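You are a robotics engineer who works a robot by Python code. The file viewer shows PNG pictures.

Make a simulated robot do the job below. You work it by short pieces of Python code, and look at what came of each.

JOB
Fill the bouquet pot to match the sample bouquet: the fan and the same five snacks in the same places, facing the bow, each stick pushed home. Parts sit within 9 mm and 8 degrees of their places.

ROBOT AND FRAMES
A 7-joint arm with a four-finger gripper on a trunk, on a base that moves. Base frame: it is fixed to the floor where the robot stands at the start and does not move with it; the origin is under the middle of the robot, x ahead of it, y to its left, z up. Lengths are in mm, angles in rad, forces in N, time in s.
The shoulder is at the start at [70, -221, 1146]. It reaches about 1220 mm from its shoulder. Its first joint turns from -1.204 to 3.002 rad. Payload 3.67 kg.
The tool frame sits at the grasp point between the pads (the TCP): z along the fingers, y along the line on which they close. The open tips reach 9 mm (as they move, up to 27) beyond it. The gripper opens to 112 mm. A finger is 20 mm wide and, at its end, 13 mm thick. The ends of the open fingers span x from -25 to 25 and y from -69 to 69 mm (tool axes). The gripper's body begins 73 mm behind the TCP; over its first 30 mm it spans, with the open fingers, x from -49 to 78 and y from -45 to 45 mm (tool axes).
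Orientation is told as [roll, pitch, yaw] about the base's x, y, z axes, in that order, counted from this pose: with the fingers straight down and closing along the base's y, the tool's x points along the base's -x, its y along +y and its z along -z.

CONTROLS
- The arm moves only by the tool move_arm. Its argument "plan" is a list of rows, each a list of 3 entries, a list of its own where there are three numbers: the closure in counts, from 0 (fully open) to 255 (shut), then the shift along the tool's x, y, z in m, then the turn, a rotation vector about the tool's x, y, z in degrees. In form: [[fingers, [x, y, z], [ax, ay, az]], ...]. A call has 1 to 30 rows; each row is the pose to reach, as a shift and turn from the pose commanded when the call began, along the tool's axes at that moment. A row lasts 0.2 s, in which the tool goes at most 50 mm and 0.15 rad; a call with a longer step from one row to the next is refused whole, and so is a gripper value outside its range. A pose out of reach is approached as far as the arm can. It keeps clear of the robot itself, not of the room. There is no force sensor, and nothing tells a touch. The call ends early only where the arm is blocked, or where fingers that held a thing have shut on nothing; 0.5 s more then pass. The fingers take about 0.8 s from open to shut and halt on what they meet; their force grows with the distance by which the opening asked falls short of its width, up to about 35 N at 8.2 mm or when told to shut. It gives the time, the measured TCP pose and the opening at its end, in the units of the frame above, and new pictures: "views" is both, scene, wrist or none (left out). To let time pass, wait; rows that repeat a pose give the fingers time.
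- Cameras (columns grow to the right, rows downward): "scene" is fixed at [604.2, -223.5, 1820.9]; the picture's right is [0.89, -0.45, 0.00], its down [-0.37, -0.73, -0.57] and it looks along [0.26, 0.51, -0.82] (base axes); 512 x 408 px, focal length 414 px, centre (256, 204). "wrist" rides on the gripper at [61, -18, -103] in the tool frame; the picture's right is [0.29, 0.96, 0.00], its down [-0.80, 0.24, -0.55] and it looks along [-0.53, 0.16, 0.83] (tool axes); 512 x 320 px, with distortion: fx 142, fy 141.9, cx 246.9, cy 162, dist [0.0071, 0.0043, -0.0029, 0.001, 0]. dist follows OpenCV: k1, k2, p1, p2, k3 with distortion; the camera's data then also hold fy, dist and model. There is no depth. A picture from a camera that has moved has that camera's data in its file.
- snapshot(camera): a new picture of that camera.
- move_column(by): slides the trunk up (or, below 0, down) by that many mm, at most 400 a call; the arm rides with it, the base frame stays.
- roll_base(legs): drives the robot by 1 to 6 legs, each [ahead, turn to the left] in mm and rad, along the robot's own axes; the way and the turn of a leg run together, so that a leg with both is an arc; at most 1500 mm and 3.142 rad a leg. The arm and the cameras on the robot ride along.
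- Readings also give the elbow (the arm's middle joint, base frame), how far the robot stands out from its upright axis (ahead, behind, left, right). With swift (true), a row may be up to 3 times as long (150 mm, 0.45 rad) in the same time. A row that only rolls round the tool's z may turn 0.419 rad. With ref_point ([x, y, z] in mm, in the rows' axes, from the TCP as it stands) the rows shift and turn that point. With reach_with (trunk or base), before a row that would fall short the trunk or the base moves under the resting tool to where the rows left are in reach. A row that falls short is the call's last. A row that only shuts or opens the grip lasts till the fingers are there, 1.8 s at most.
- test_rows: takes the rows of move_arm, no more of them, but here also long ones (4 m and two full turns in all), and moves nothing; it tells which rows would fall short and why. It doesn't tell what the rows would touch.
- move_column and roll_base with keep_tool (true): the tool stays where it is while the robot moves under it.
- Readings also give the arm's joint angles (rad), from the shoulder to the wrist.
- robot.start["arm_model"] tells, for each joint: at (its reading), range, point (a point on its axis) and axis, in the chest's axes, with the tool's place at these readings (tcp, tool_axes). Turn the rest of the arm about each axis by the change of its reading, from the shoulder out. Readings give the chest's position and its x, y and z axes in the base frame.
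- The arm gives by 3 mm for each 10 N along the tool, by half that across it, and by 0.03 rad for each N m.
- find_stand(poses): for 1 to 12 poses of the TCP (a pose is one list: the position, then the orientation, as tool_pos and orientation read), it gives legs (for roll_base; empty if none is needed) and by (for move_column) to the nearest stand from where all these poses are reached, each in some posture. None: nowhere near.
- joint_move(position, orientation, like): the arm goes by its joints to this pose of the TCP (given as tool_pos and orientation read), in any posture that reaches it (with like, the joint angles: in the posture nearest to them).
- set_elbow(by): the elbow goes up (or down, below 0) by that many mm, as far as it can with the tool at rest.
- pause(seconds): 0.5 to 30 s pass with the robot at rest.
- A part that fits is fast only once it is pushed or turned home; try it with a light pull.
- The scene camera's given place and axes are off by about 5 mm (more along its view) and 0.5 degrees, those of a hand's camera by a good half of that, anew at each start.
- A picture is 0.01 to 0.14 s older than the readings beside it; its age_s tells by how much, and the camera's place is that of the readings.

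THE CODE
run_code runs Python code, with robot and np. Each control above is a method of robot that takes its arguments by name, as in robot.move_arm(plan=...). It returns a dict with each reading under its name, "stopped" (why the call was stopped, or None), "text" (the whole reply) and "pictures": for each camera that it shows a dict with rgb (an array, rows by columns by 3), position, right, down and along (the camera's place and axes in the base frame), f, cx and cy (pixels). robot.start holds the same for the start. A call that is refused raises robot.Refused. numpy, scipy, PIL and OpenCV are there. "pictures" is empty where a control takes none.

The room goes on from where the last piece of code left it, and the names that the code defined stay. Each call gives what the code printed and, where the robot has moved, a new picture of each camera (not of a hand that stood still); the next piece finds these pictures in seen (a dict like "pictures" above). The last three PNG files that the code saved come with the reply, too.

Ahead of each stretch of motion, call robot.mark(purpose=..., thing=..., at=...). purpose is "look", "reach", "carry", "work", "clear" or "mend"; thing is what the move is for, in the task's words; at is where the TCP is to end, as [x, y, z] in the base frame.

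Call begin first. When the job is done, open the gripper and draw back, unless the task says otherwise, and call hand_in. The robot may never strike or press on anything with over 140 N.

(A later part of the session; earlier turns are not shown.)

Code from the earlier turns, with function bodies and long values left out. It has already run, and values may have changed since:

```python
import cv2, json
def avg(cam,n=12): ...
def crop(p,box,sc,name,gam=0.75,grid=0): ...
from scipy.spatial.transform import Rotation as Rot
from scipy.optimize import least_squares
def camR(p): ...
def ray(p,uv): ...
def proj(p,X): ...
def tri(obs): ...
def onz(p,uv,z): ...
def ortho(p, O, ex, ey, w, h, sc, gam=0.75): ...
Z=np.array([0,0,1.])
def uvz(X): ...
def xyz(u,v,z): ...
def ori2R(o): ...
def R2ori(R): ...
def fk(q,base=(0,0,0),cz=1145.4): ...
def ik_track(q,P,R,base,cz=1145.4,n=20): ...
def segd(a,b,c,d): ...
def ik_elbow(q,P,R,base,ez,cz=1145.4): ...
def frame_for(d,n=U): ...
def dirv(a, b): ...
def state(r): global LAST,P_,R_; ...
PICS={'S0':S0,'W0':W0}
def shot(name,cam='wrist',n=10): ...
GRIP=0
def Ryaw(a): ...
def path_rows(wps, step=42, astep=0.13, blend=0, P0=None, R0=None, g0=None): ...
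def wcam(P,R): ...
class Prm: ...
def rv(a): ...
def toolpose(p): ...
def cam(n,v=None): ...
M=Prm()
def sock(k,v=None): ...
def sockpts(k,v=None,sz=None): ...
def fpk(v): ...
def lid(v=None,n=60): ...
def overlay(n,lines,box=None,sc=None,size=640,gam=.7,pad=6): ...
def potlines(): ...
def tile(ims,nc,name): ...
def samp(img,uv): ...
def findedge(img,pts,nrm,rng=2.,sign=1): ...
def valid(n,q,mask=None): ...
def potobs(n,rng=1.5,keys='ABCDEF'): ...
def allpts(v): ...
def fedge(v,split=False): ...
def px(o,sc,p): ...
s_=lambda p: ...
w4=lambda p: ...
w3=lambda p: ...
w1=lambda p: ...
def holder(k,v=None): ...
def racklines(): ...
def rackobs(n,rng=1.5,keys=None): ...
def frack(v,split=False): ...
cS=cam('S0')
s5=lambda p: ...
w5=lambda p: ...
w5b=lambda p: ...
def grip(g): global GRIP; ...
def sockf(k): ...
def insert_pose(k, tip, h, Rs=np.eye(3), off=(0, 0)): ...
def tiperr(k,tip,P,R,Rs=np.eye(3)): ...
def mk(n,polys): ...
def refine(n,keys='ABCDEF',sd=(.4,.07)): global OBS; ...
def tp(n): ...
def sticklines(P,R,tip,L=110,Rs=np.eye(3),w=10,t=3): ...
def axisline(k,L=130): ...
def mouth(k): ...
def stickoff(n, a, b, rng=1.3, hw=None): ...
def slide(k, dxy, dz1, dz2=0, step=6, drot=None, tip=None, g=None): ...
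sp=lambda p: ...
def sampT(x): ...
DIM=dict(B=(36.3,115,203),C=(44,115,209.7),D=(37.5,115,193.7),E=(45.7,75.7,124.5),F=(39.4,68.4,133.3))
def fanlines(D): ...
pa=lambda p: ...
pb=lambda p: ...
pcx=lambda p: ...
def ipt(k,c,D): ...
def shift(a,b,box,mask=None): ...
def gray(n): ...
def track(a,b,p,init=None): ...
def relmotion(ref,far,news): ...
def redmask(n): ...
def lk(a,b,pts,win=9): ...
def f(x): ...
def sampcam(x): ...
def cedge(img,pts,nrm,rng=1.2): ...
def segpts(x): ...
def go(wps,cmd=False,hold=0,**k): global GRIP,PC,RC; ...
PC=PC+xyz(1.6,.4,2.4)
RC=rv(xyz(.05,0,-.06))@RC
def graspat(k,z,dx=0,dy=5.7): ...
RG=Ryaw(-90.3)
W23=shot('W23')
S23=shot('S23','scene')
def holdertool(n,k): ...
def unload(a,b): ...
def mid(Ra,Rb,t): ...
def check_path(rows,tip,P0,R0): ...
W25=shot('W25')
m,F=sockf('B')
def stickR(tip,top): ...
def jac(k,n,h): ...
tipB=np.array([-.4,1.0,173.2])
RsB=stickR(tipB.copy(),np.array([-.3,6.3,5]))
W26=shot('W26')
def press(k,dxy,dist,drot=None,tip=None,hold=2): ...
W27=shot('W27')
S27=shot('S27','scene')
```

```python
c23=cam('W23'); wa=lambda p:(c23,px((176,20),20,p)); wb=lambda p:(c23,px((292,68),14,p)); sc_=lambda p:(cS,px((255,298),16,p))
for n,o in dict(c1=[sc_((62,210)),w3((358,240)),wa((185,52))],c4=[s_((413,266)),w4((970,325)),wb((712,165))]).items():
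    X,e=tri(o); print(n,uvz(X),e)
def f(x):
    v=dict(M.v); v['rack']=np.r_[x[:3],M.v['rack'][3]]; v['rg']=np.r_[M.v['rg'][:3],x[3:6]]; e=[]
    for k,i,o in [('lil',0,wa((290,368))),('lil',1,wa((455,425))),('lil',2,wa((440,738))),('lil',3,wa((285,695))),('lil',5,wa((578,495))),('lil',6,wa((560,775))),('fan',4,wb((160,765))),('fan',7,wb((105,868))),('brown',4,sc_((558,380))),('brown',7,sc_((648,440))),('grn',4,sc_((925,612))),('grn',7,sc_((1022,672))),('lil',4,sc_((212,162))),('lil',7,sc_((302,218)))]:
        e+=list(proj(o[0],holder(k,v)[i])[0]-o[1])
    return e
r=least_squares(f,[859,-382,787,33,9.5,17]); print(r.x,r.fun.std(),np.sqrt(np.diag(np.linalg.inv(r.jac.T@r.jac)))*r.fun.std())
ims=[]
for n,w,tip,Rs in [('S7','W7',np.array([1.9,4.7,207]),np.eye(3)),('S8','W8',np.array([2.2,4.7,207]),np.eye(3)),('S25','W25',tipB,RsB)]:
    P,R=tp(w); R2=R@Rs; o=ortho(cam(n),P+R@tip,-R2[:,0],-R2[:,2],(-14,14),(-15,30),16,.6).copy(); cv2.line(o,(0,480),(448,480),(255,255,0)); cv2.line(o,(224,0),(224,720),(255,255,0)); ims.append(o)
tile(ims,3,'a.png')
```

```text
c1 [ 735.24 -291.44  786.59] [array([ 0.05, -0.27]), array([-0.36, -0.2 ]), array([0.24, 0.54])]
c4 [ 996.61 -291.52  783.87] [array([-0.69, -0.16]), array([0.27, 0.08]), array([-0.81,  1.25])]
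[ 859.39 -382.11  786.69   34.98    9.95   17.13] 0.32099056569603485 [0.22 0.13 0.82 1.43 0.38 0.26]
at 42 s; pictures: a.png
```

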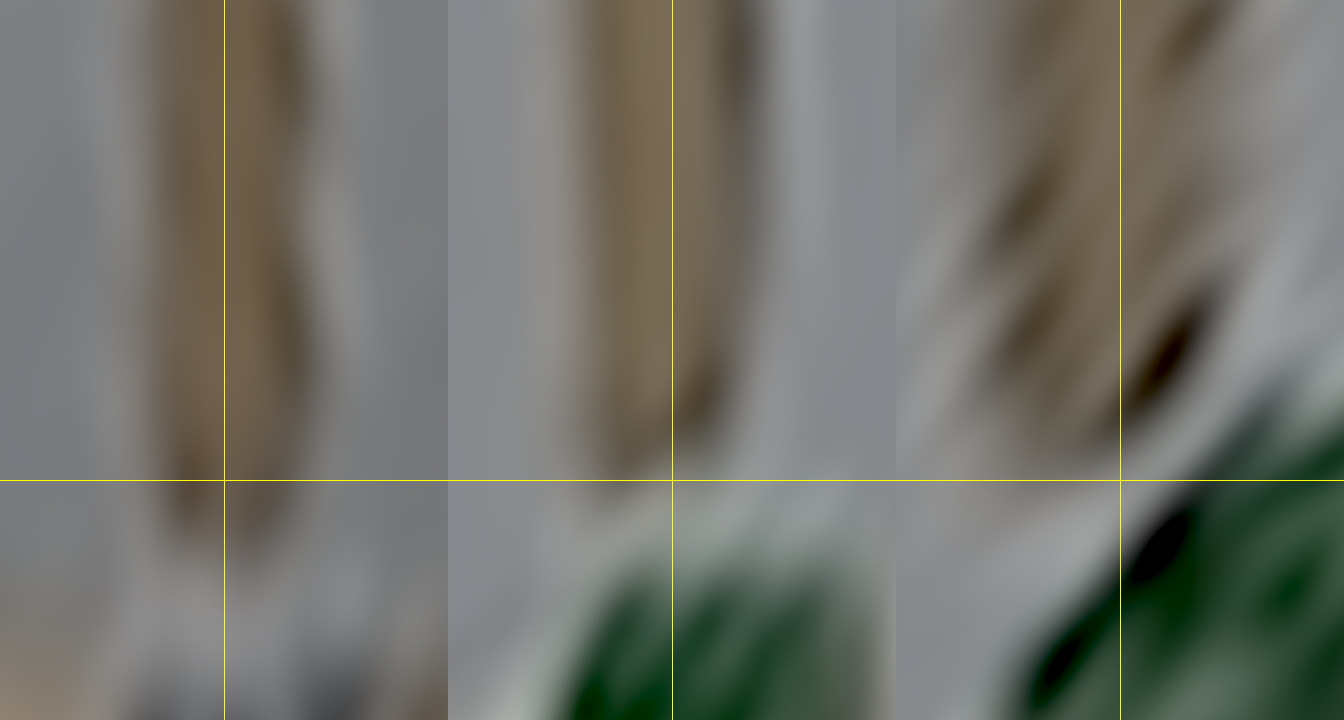

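```python
m,F=sockf('B'); P0=PC.copy()
robot.mark(purpose='work',thing='teal snack',at=list(insert_pose('B',tipB,-34,RsB)[0]))
go([(P0-F[:,2]*34,RC,255,17)],cmd=True,hold=1)
W29=shot('W29'); S29=shot('S29','scene'); stickoff('S29',m-F[:,2]*15,m-F[:,2]*62,hw=1.5); e=tiperr('B',tipB,*tp('W29'),RsB); print(e)
assert np.abs(e[0][:2]).max()<2
go([(P0-F[:,2]*6,RC,255,14),(P0+F[:,2]*3.7,RC,255,4)],cmd=True,hold=2)
W30=shot('W30'); S30=shot('S30','scene'); e=tiperr('B',tipB,*tp('W30'),RsB); print(e)
assert e[0][2]>31.5
robot.mark(purpose='clear',thing='teal snack',at=list(PC-F[:,2]*75))
grip(185)
W31=shot('W31'); S31=shot('S31','scene')
relmotion('W27','W25',['W30','W31'])
for n in ('S30','S31'): stickoff(n,m-F[:,2]*15,m-F[:,2]*62,hw=1.5)
tile([crop(W30,(210,80,290,200),8,None,gam=.5),crop(W31,(210,80,290,200),8,None,gam=.5)],2,'b.png'); tile([crop(PICS[n],(165,180,245,260),10,None) for n in('S30','S31')],2,'a.png')
```

```text
t 43.4 stopped None uvz [ 780.39  -53.22 1078.4 ] ori [0.039, -0.29, -1.063] open 14.8 q [2.15, 0.476, 1.216, 2.012, 1.923, 1.588, -0.183] elbow [ 649. -445. 1398.] cz 1146.8
3 rows; err [0.59 2.02 2.45] [ 0.38  0.08 -0.33]
S29 [-0.89  0.46] centre [-0.25 -0.25 -0.38 -0.25 -0.5  -0.25 -0.5  -0.25 -0.49 -0.49 -0.49 -0.61] width [8.61 8.08 8.31 8.03 8.51 7.99 8.46 8.44 8.41 8.39 8.37 8.59]
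(array([ 0.5 ,  0.5 , -3.55]), array([-0.28,  0.35,  0.28]))
t 44.8 stopped None uvz [ 780.26  -65.3  1042.1 ] ori [0.039, -0.29, -1.063] open 14.8 q [2.112, 0.494, 1.189, 2.042, 1.869, 1.557, -0.168] elbow [ 655. -453. 1379.] cz 1146.4
7 rows; err [0.36 0.96 2.2 ] [ 0.38  0.08 -0.33]
(array([-0.39, -0.19, 33.63]), array([-0.23,  0.34,  0.33]))
t 45.4 stopped None uvz [ 781.09  -66.68 1041.2 ] ori [0.039, -0.29, -1.063] open 30.5 q [2.112, 0.494, 1.189, 2.042, 1.868, 1.557, -0.168] elbow [ 655. -453. 1379.] cz 1146.2
W27 -> W30 117 tool shift [-1.12 -0.39 -0.04] turn [0.03 0.26 0.01] res 0.028
W27 -> W31 117 tool shift [-0.87  0.01  1.27] turn [0.1  0.17 0.  ] res 0.037
S30 [-0.89  0.46] centre [-0.13 -0.25 -0.25 -0.25 -0.5  -0.12 -0.5  -0.25 -0.49 -0.37 -0.25 -0.49] width [8.36 8.08 8.56 8.03 8.51 8.24 8.46 8.44 8.41 8.64 7.87 8.34]
S31 [-0.89  0.46] centre [0.38 0.51 0.63 0.75 0.88 0.87 0.87 0.87 1.11 0.99 1.35 1.35] width [7.35 7.58 7.81 8.03 7.26 8.24 7.72 7.69 8.17 7.4  8.12 7.61]
at 45 s; pictures: scene, wrist, b.png, a.png
```

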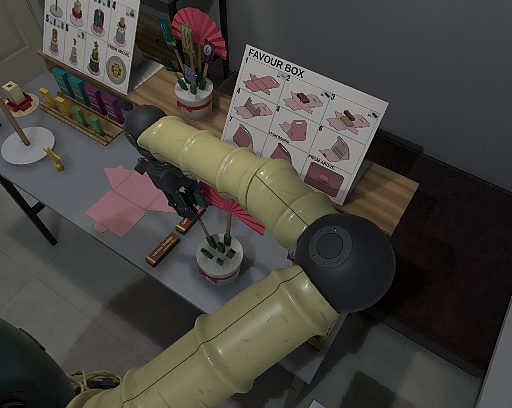

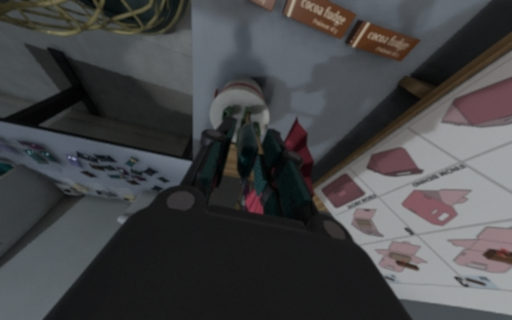

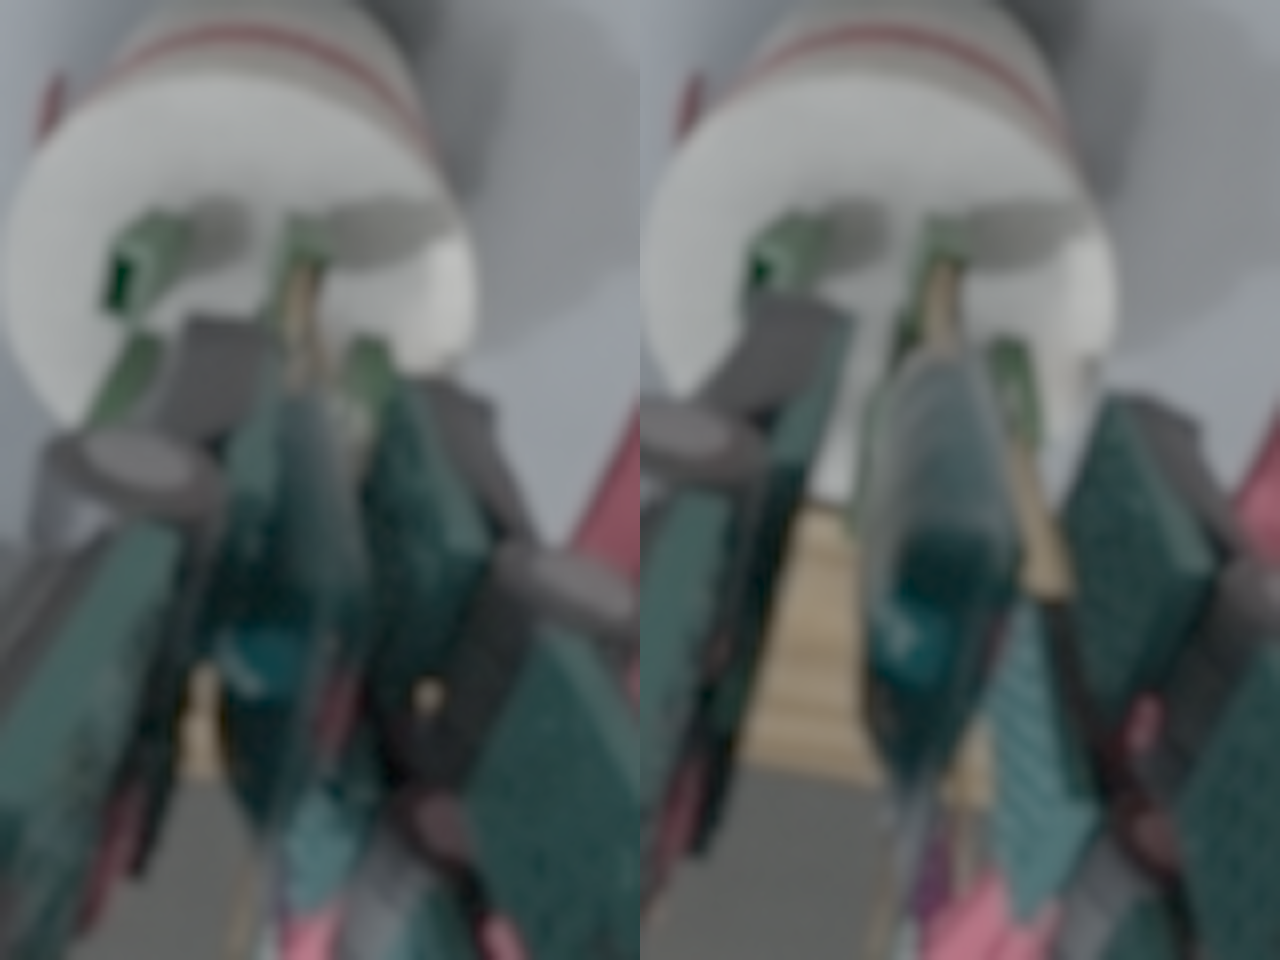

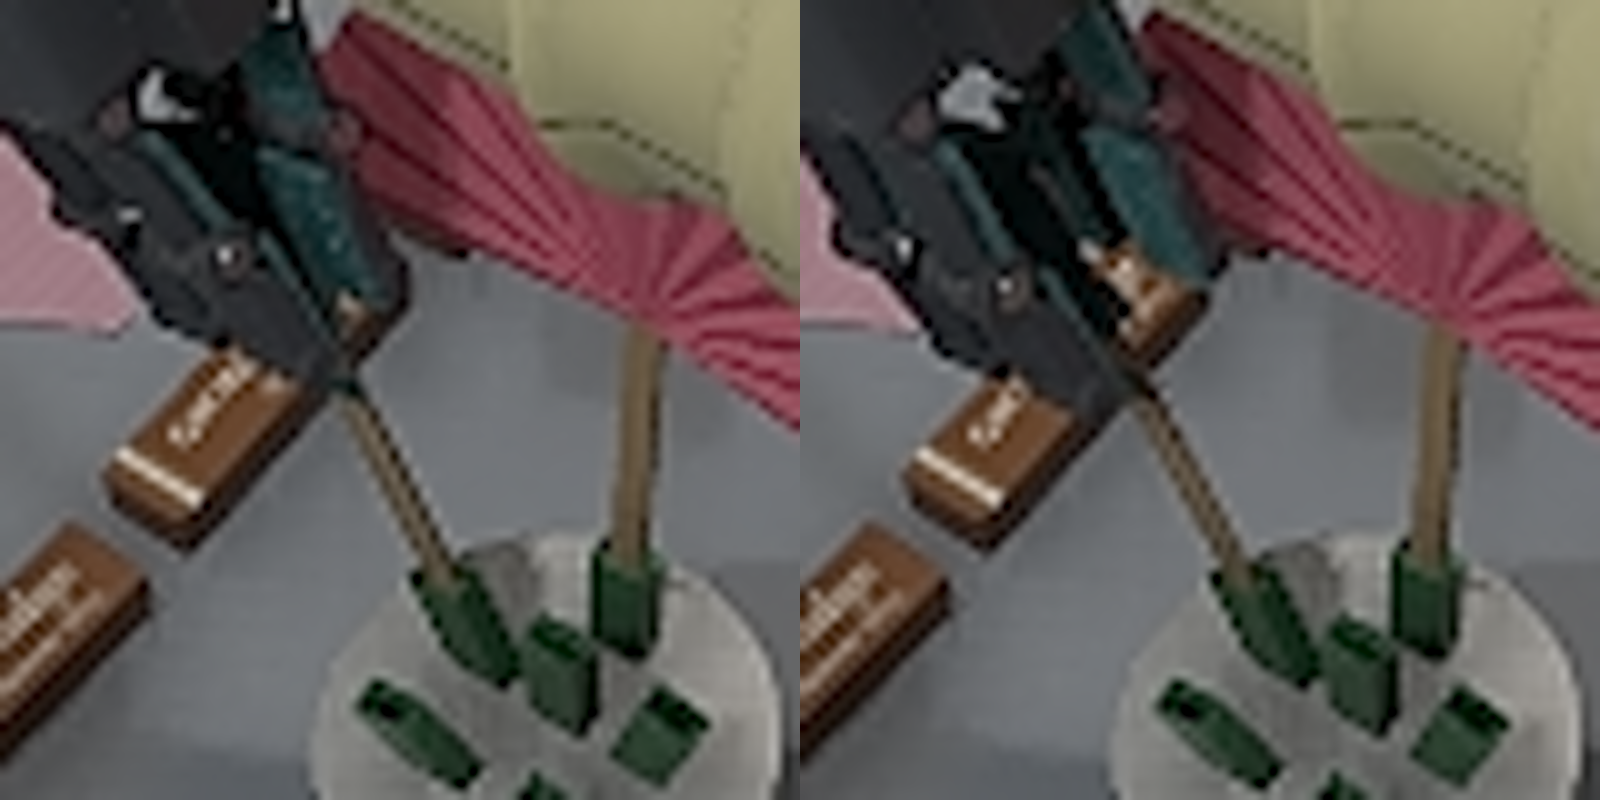

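```python
PC=PC+xyz(.6,1.,1.3); RC=rv(xyz(.3,.05,-.25))@RC
go([(PC-F[:,2]*78,RC,185,30)],cmd=True)
W32=shot('W32'); S32=shot('S32','scene')
crop(W32,(200,70,300,170),10,'a.png',grid=10,gam=.5); crop(S32,(165,175,245,260),12,'b.png',grid=5,gam=.6); crop(W31,(225,110,275,200),12,'c.png',grid=5,gam=.4)
```

```text
t 46.6 stopped None uvz [ 781.3   -43.64 1116.5 ] ori [0.039, -0.29, -1.063] open 30.5 q [2.18, 0.463, 1.258, 1.974, 1.97, 1.635, -0.201] elbow [ 647. -435. 1411.] cz 1146.4
3 rows; err [ 1.   -1.18  0.71] [ 0.08  0.03 -0.08]
at 47 s; pictures: scene, wrist, a.png, b.png, c.png
```

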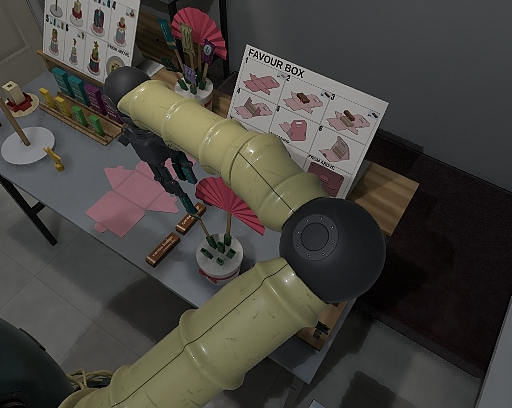

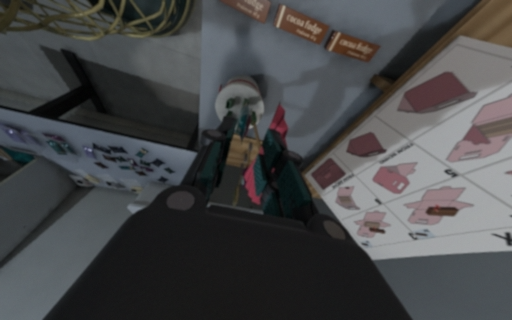

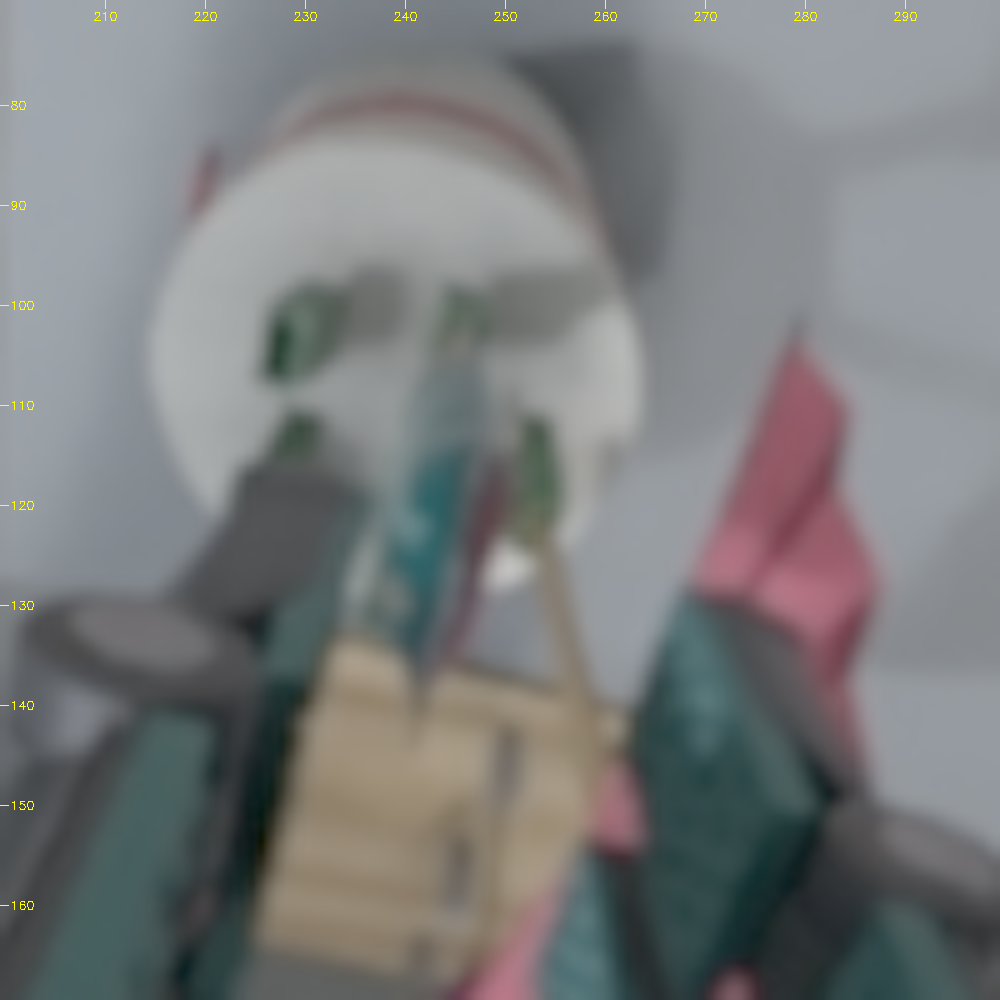

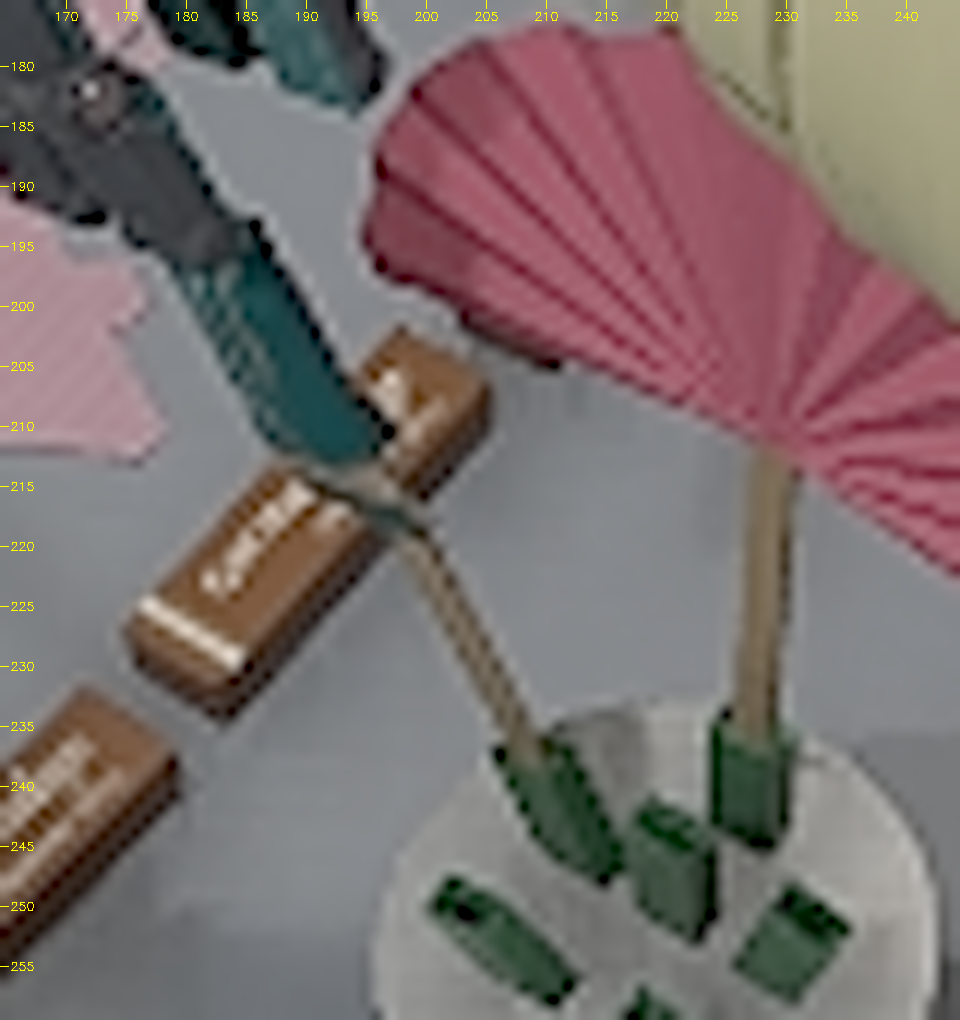

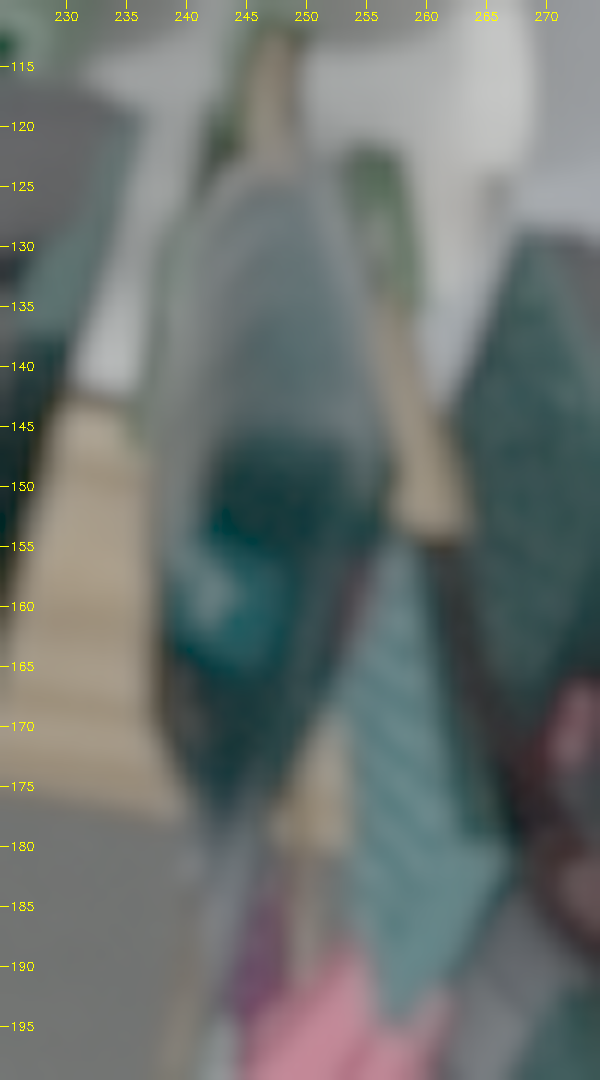

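```python
def itemfit(k,obs,y0=-5.7,D=33.5):
    m,F=sockf(k); w,a,b=DIM[k]
    def loc(c): return np.array([w/2*(1 if c[1]=='l' else -1),y0,D-(b if c[0]=='t' else a)]) if isinstance(c,str) else np.array(c)
    piv=np.array([0,0,18.]); pt=lambda x,c: m+F@(piv+rv(x[:3])@(loc(c)-piv)+[0,0,x[3]])
    r=least_squares(lambda x:np.concatenate([proj(cam(n),pt(x,c))[0]-p for n,c,p in obs]),np.zeros(4))
    ctr=[0,y0,D-(a+b)/2]
    print(k,'rot',r.x[:3],'total',np.linalg.norm(r.x[:3]).round(1),'deeper',r.x[3].round(1),'sd',np.sqrt(np.diag(np.linalg.inv(r.jac.T@r.jac)))*max(.3,r.fun.std()),'centre off',F.T@(pt(r.x,ctr)-pt(np.zeros(4),ctr)),'res',r.fun)
    return [np.array([pt(r.x,c) for c in('tl','tr','br','bl','tl')])]
ls=itemfit('B',[('W32','tr',px((200,70),10,(412,740))),('W32','tl',px((200,70),10,(497,440))),('S32','tr',px((165,175),12,(255,212))),('S32','br',px((165,175),12,(432,535))),('S32','bl',px((165,175),12,(297,480))),('W31','tl',px((225,110),12,(328,590)))])
tile([overlay(n,ls,size=600,gam=.5) for n in('W31','W32','S32')],3,'a.png')
```

```text
B rot [-1.18 -1.85 -2.94] total 3.7 deeper -6.8 sd [0.36 0.43 3.13 2.47] centre off [ 4.25 -3.07 -6.54] res [-0.71  3.97 -1.96  2.47 -0.56  0.38 -0.59 -0.95 -0.66  0.18  1.48 -3.04]
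at 47 s; pictures: a.png
```

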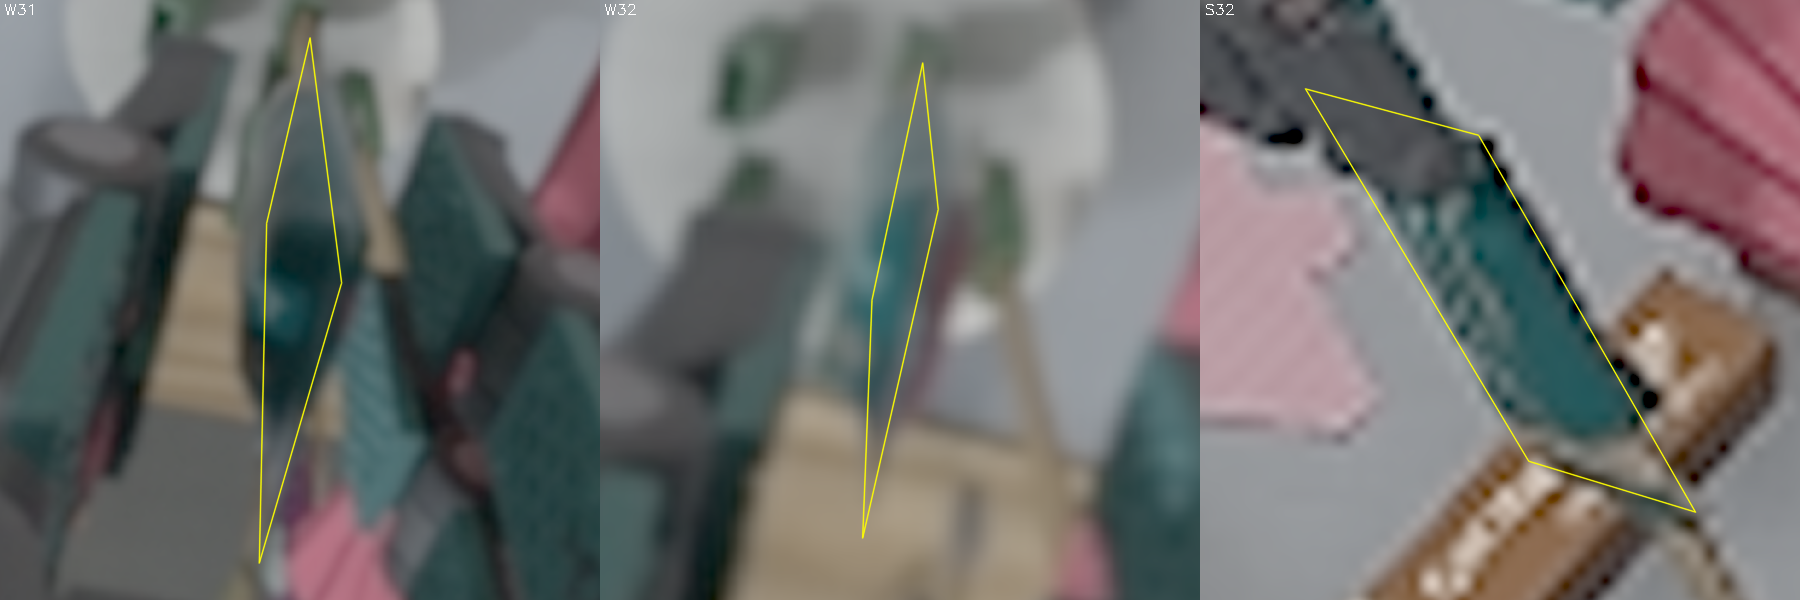

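```python
M.v['rack'][:2]=[859.3,-382.3]
RG1=RG@rv([-1,0,0]); G=graspat('lime',963); print(uvz(G))
robot.mark(purpose='reach',thing='light-green snack',at=list(G))
go([(xyz(775,-110,1135),mid(RC,RG1,.2),180),(xyz(785,-290,1125),mid(RC,RG1,.7),178),(G+Z*90,RG1,175),(G,RG1,175,28)],cmd=True,blend=.7)
W33=shot('W33'); S33=shot('S33','scene')
crop(W33,(100,0,400,220),4,'a.png'); crop(S33,(165,170,275,290),9,'b.png',grid=5)
```

```text
[ 853.13 -447.2   963.  ]
t 50.3 stopped None uvz [ 852.97 -447.82  964.1 ] ori [0.016, -0.003, -1.061] open 33.2 q [2.026, 1.197, 1.094, 1.899, 1.696, 1.463, -0.92] elbow [ 446. -705. 1227.] cz 1145.1
16 rows; err [-0.17 -0.62  1.1 ] [-0.17  0.08  0.21]
at 50 s; pictures: scene, wrist, a.png, b.png
```

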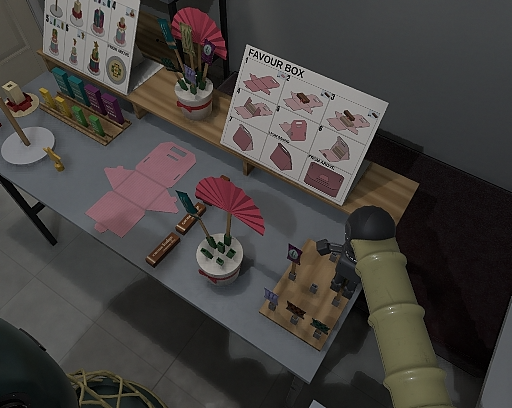

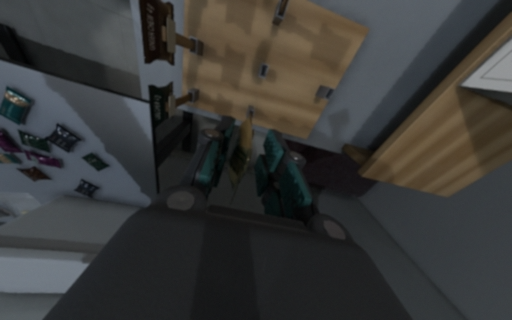

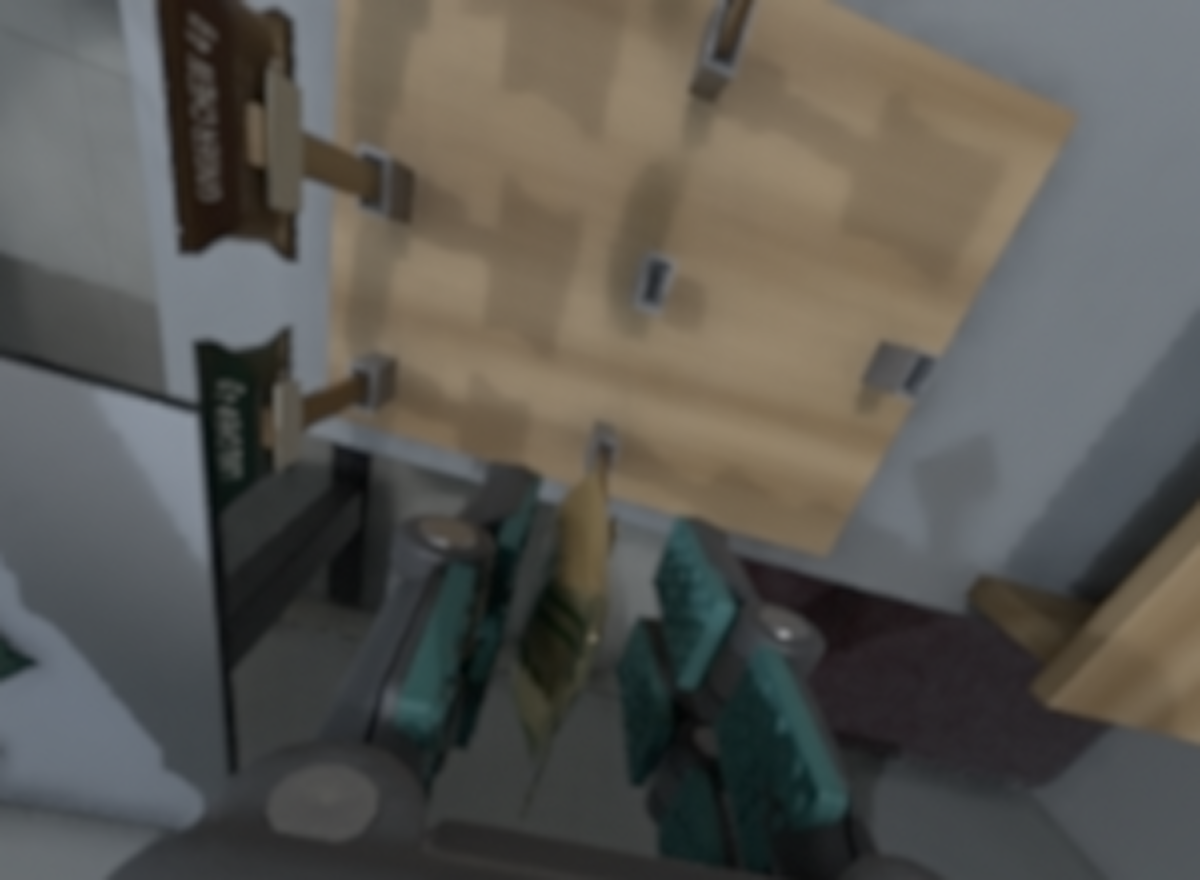

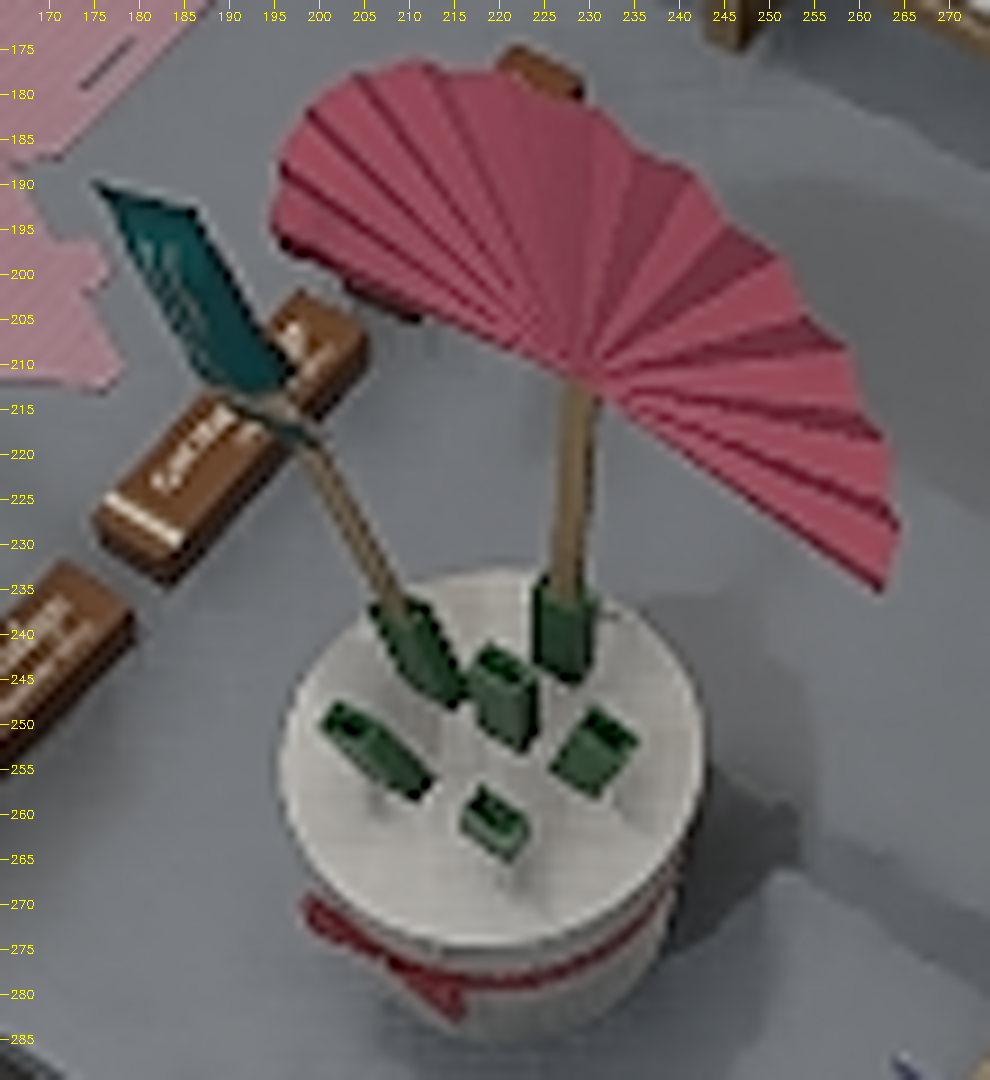

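```python
grip(255)
W34=shot('W34')
tipC=holdertool('W34','lime'); P1,R1=unload('W33','W34'); dr=np.degrees(Rot.from_matrix(RC.T@R1).as_rotvec()); print('load turn',dr)
assert 8<LAST['opening']<24 and np.abs(dr).max()<1.5
tipC[1]+=dr[0]*4; RsC=stickR(tipC.copy(),np.array([tipC[0],6.3,5])); print(tipC)
Pi,Ri=insert_pose('C',tipC,12,RsC); Pa,_=insert_pose('C',tipC,35,RsC)
wps=[(P1+Z*5,R1,255,10),(P1+Z*60,R1,255,25),(xyz(805,-425,1100),R1,255),(xyz(780,-330,1125),mid(R1,Ri,.3),255),(Pa,Ri,255),(Pi,Ri,255,15)]
robot.mark(purpose='carry',thing='light-green snack',at=list(insert_pose('C',tipC,-34,RsC)[0]))
go(wps,cmd=True,blend=.6)
W35=shot('W35'); S35=shot('S35','scene')
print(tiperr('C',tipC,*tp('W35'),RsC))
def check(k,i,tip,Rs,L=70,hw=1.8):
    w,s='W%d'%i,'S%d'%i; P,R=tp(w); ls=sticklines(P,R,tip,Rs=Rs,w=9.3,t=3,L=L)+mouth(k)
    tile([overlay(w,ls,size=800,gam=.55),overlay(s,ls,size=800)],2,'a.png')
    stickoff(s,P+R@(tip-Rs[:,2]*10),P+R@(tip-Rs[:,2]*L),hw=hw,rng=2); print('jac',jac(k,s,20),jac(k,w,20)); print('err',tiperr(k,tip,P,R,Rs))
check('C',35,tipC,RsC)
crop(W35,(180,40,320,180),7,'b.png',grid=10,gam=.6)
```

```text
t 50.8 stopped None uvz [ 850.99 -447.05  961.8 ] ori [0.016, -0.001, -1.061] open 16.9 q [2.025, 1.199, 1.094, 1.899, 1.696, 1.461, -0.918] elbow [ 445. -708. 1229.] cz 1145.1
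tip in tool [ -0.84   4.71 173.45]
load turn [-0.02  0.09 -0.  ]
[ -0.84   4.63 173.45]
t 54.3 stopped None uvz [ 780.02 -140.73 1095.9 ] ori [0.014, -0.001, -1.053] open 16.9 q [2.142, 0.785, 1.26, 2.087, 1.955, 1.471, -0.361] elbow [ 578. -577. 1348.] cz 1146.7
15 rows; err [-1.11  0.24  1.11] [-0.16 -0.08  0.27]
(array([ -1.2 ,  -0.71, -12.73]), array([-0.09, -0.17, -0.3 ]))
S35 [-0.99  0.14] centre [-0.12  0.37  0.25 -0.24 -0.36  0.48  0.24  0.36  0.48  0.12  0.    0.  ] width [ 8.18  9.62 10.31 10.26  9.97  8.23  8.19  9.35  9.55  9.74  9.46  9.88]
jac (array([ 0.75, -0.68,  0.  ]), array([ 0.59,  0.65, -0.5 ])) (array([0.41, 0.98, 0.  ]), array([-1.02,  0.4 , -0.28]))
err (array([ -1.2 ,  -0.71, -12.73]), array([-0.09, -0.17, -0.3 ]))
at 54 s; pictures: scene, wrist, a.png, b.png
```

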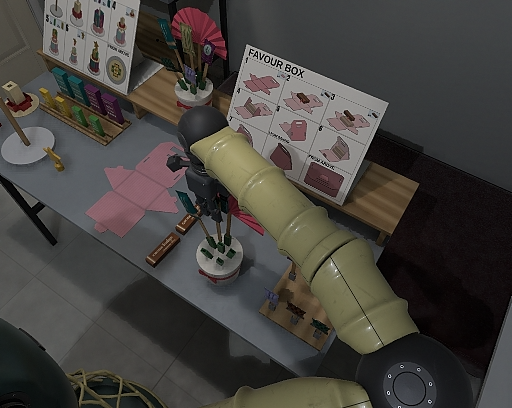

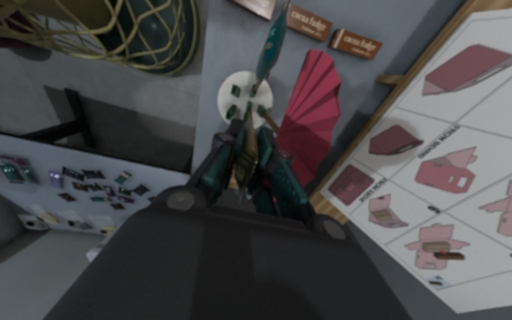

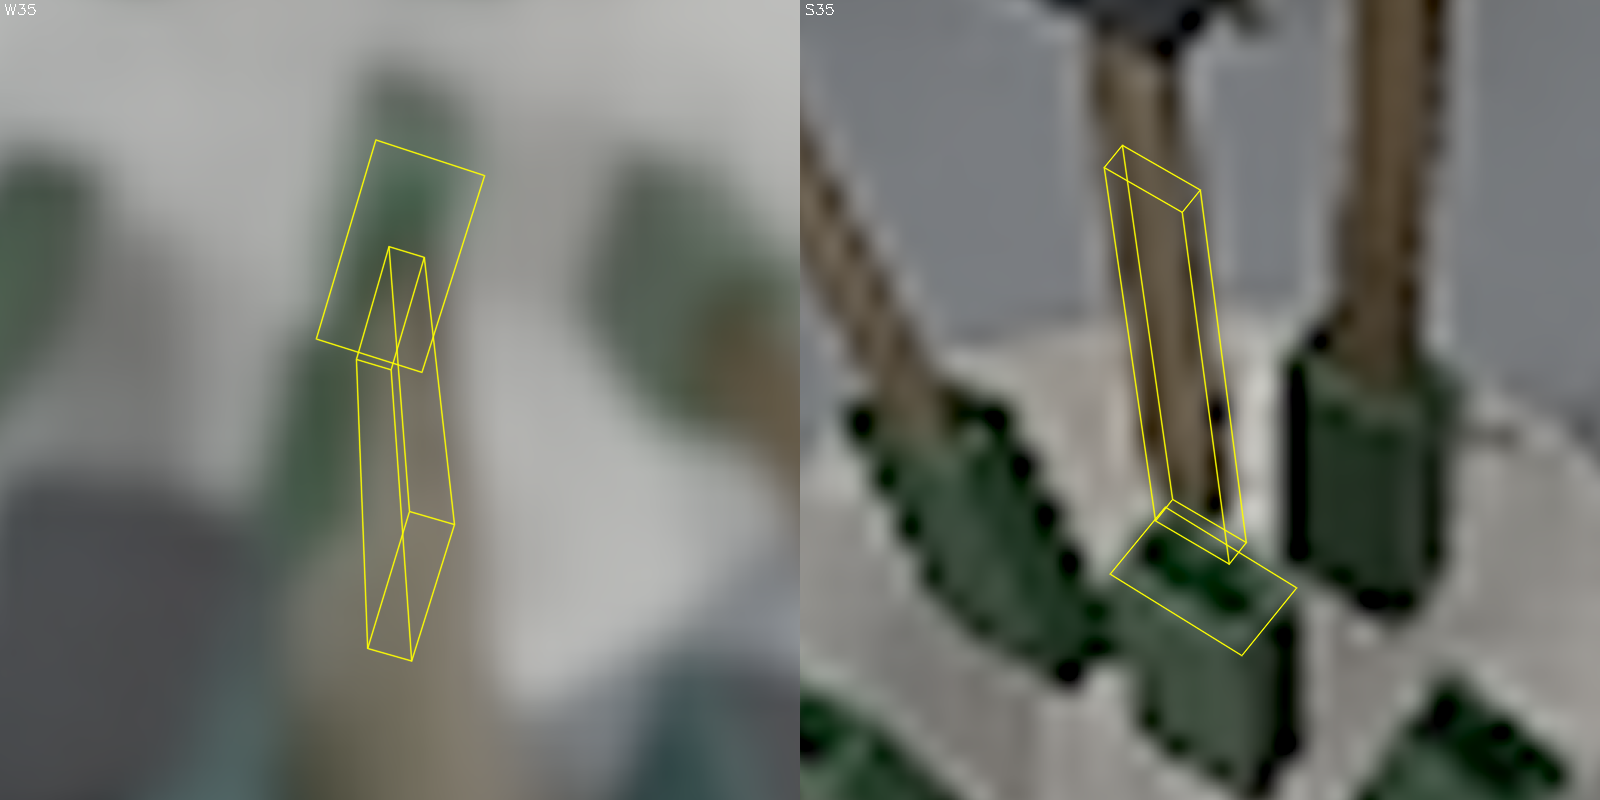

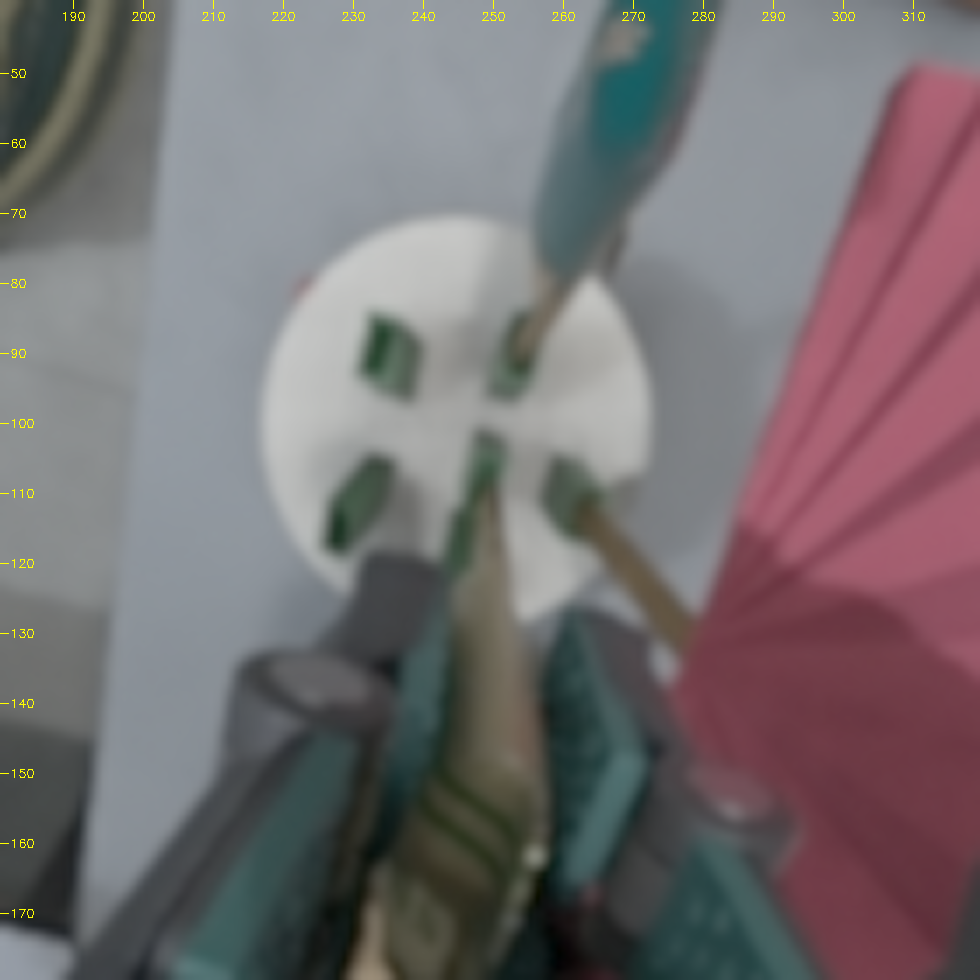

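```python
def home(k,dxy,h,drot=None,tip=None,over=3):
    m,F=sockf(k); R=RC; P=PC+F@np.array([dxy[0],dxy[1],0])
    if drot is not None: R=F@rv(drot)@F.T@RC; P=P+RC@tip-R@tip
    z=F[:,2]
    return go([(P+z*6,R,GRIP,7),(P+z*(h+8),R,GRIP,6),(P+z*(h+27),R,GRIP,9),(P+z*(h+33.5+over),R,GRIP,5)],cmd=True,hold=1)
robot.mark(purpose='work',thing='light-green snack',at=list(insert_pose('C',tipC,-34,RsC)[0]))
home('C',(.75,.5),12.7)
W36=shot('W36'); S36=shot('S36','scene')
print(tiperr('C',tipC,*tp('W36'),RsC)); print('pot',shift('S0','S36',(198,252,240,272)))
tile([crop(W35,(210,80,290,190),8,None,gam=.5),crop(W36,(210,80,290,190),8,None,gam=.5)],2,'b.png'); crop(S36,(165,180,265,280),8,'a.png'); crop(W36,(220,0,350,110),8,'c.png',grid=10,gam=.55)
```

```text
t 56.5 stopped None uvz [ 781.37 -140.57 1050.3 ] ori [0.011, -0.005, -1.055] open 16.7 q [2.098, 0.778, 1.218, 2.11, 1.894, 1.417, -0.342] elbow [ 588. -577. 1336.] cz 1146.7
9 rows; err [-0.39 -0.44  4.7 ] [-0.39  0.09  0.15]
(array([-1.26, -0.56, 32.78]), array([ 0.14, -0.37, -0.13]))
pot [ 0.06 -0.01  0.93]
at 57 s; pictures: scene, wrist, b.png, a.png, c.png
```

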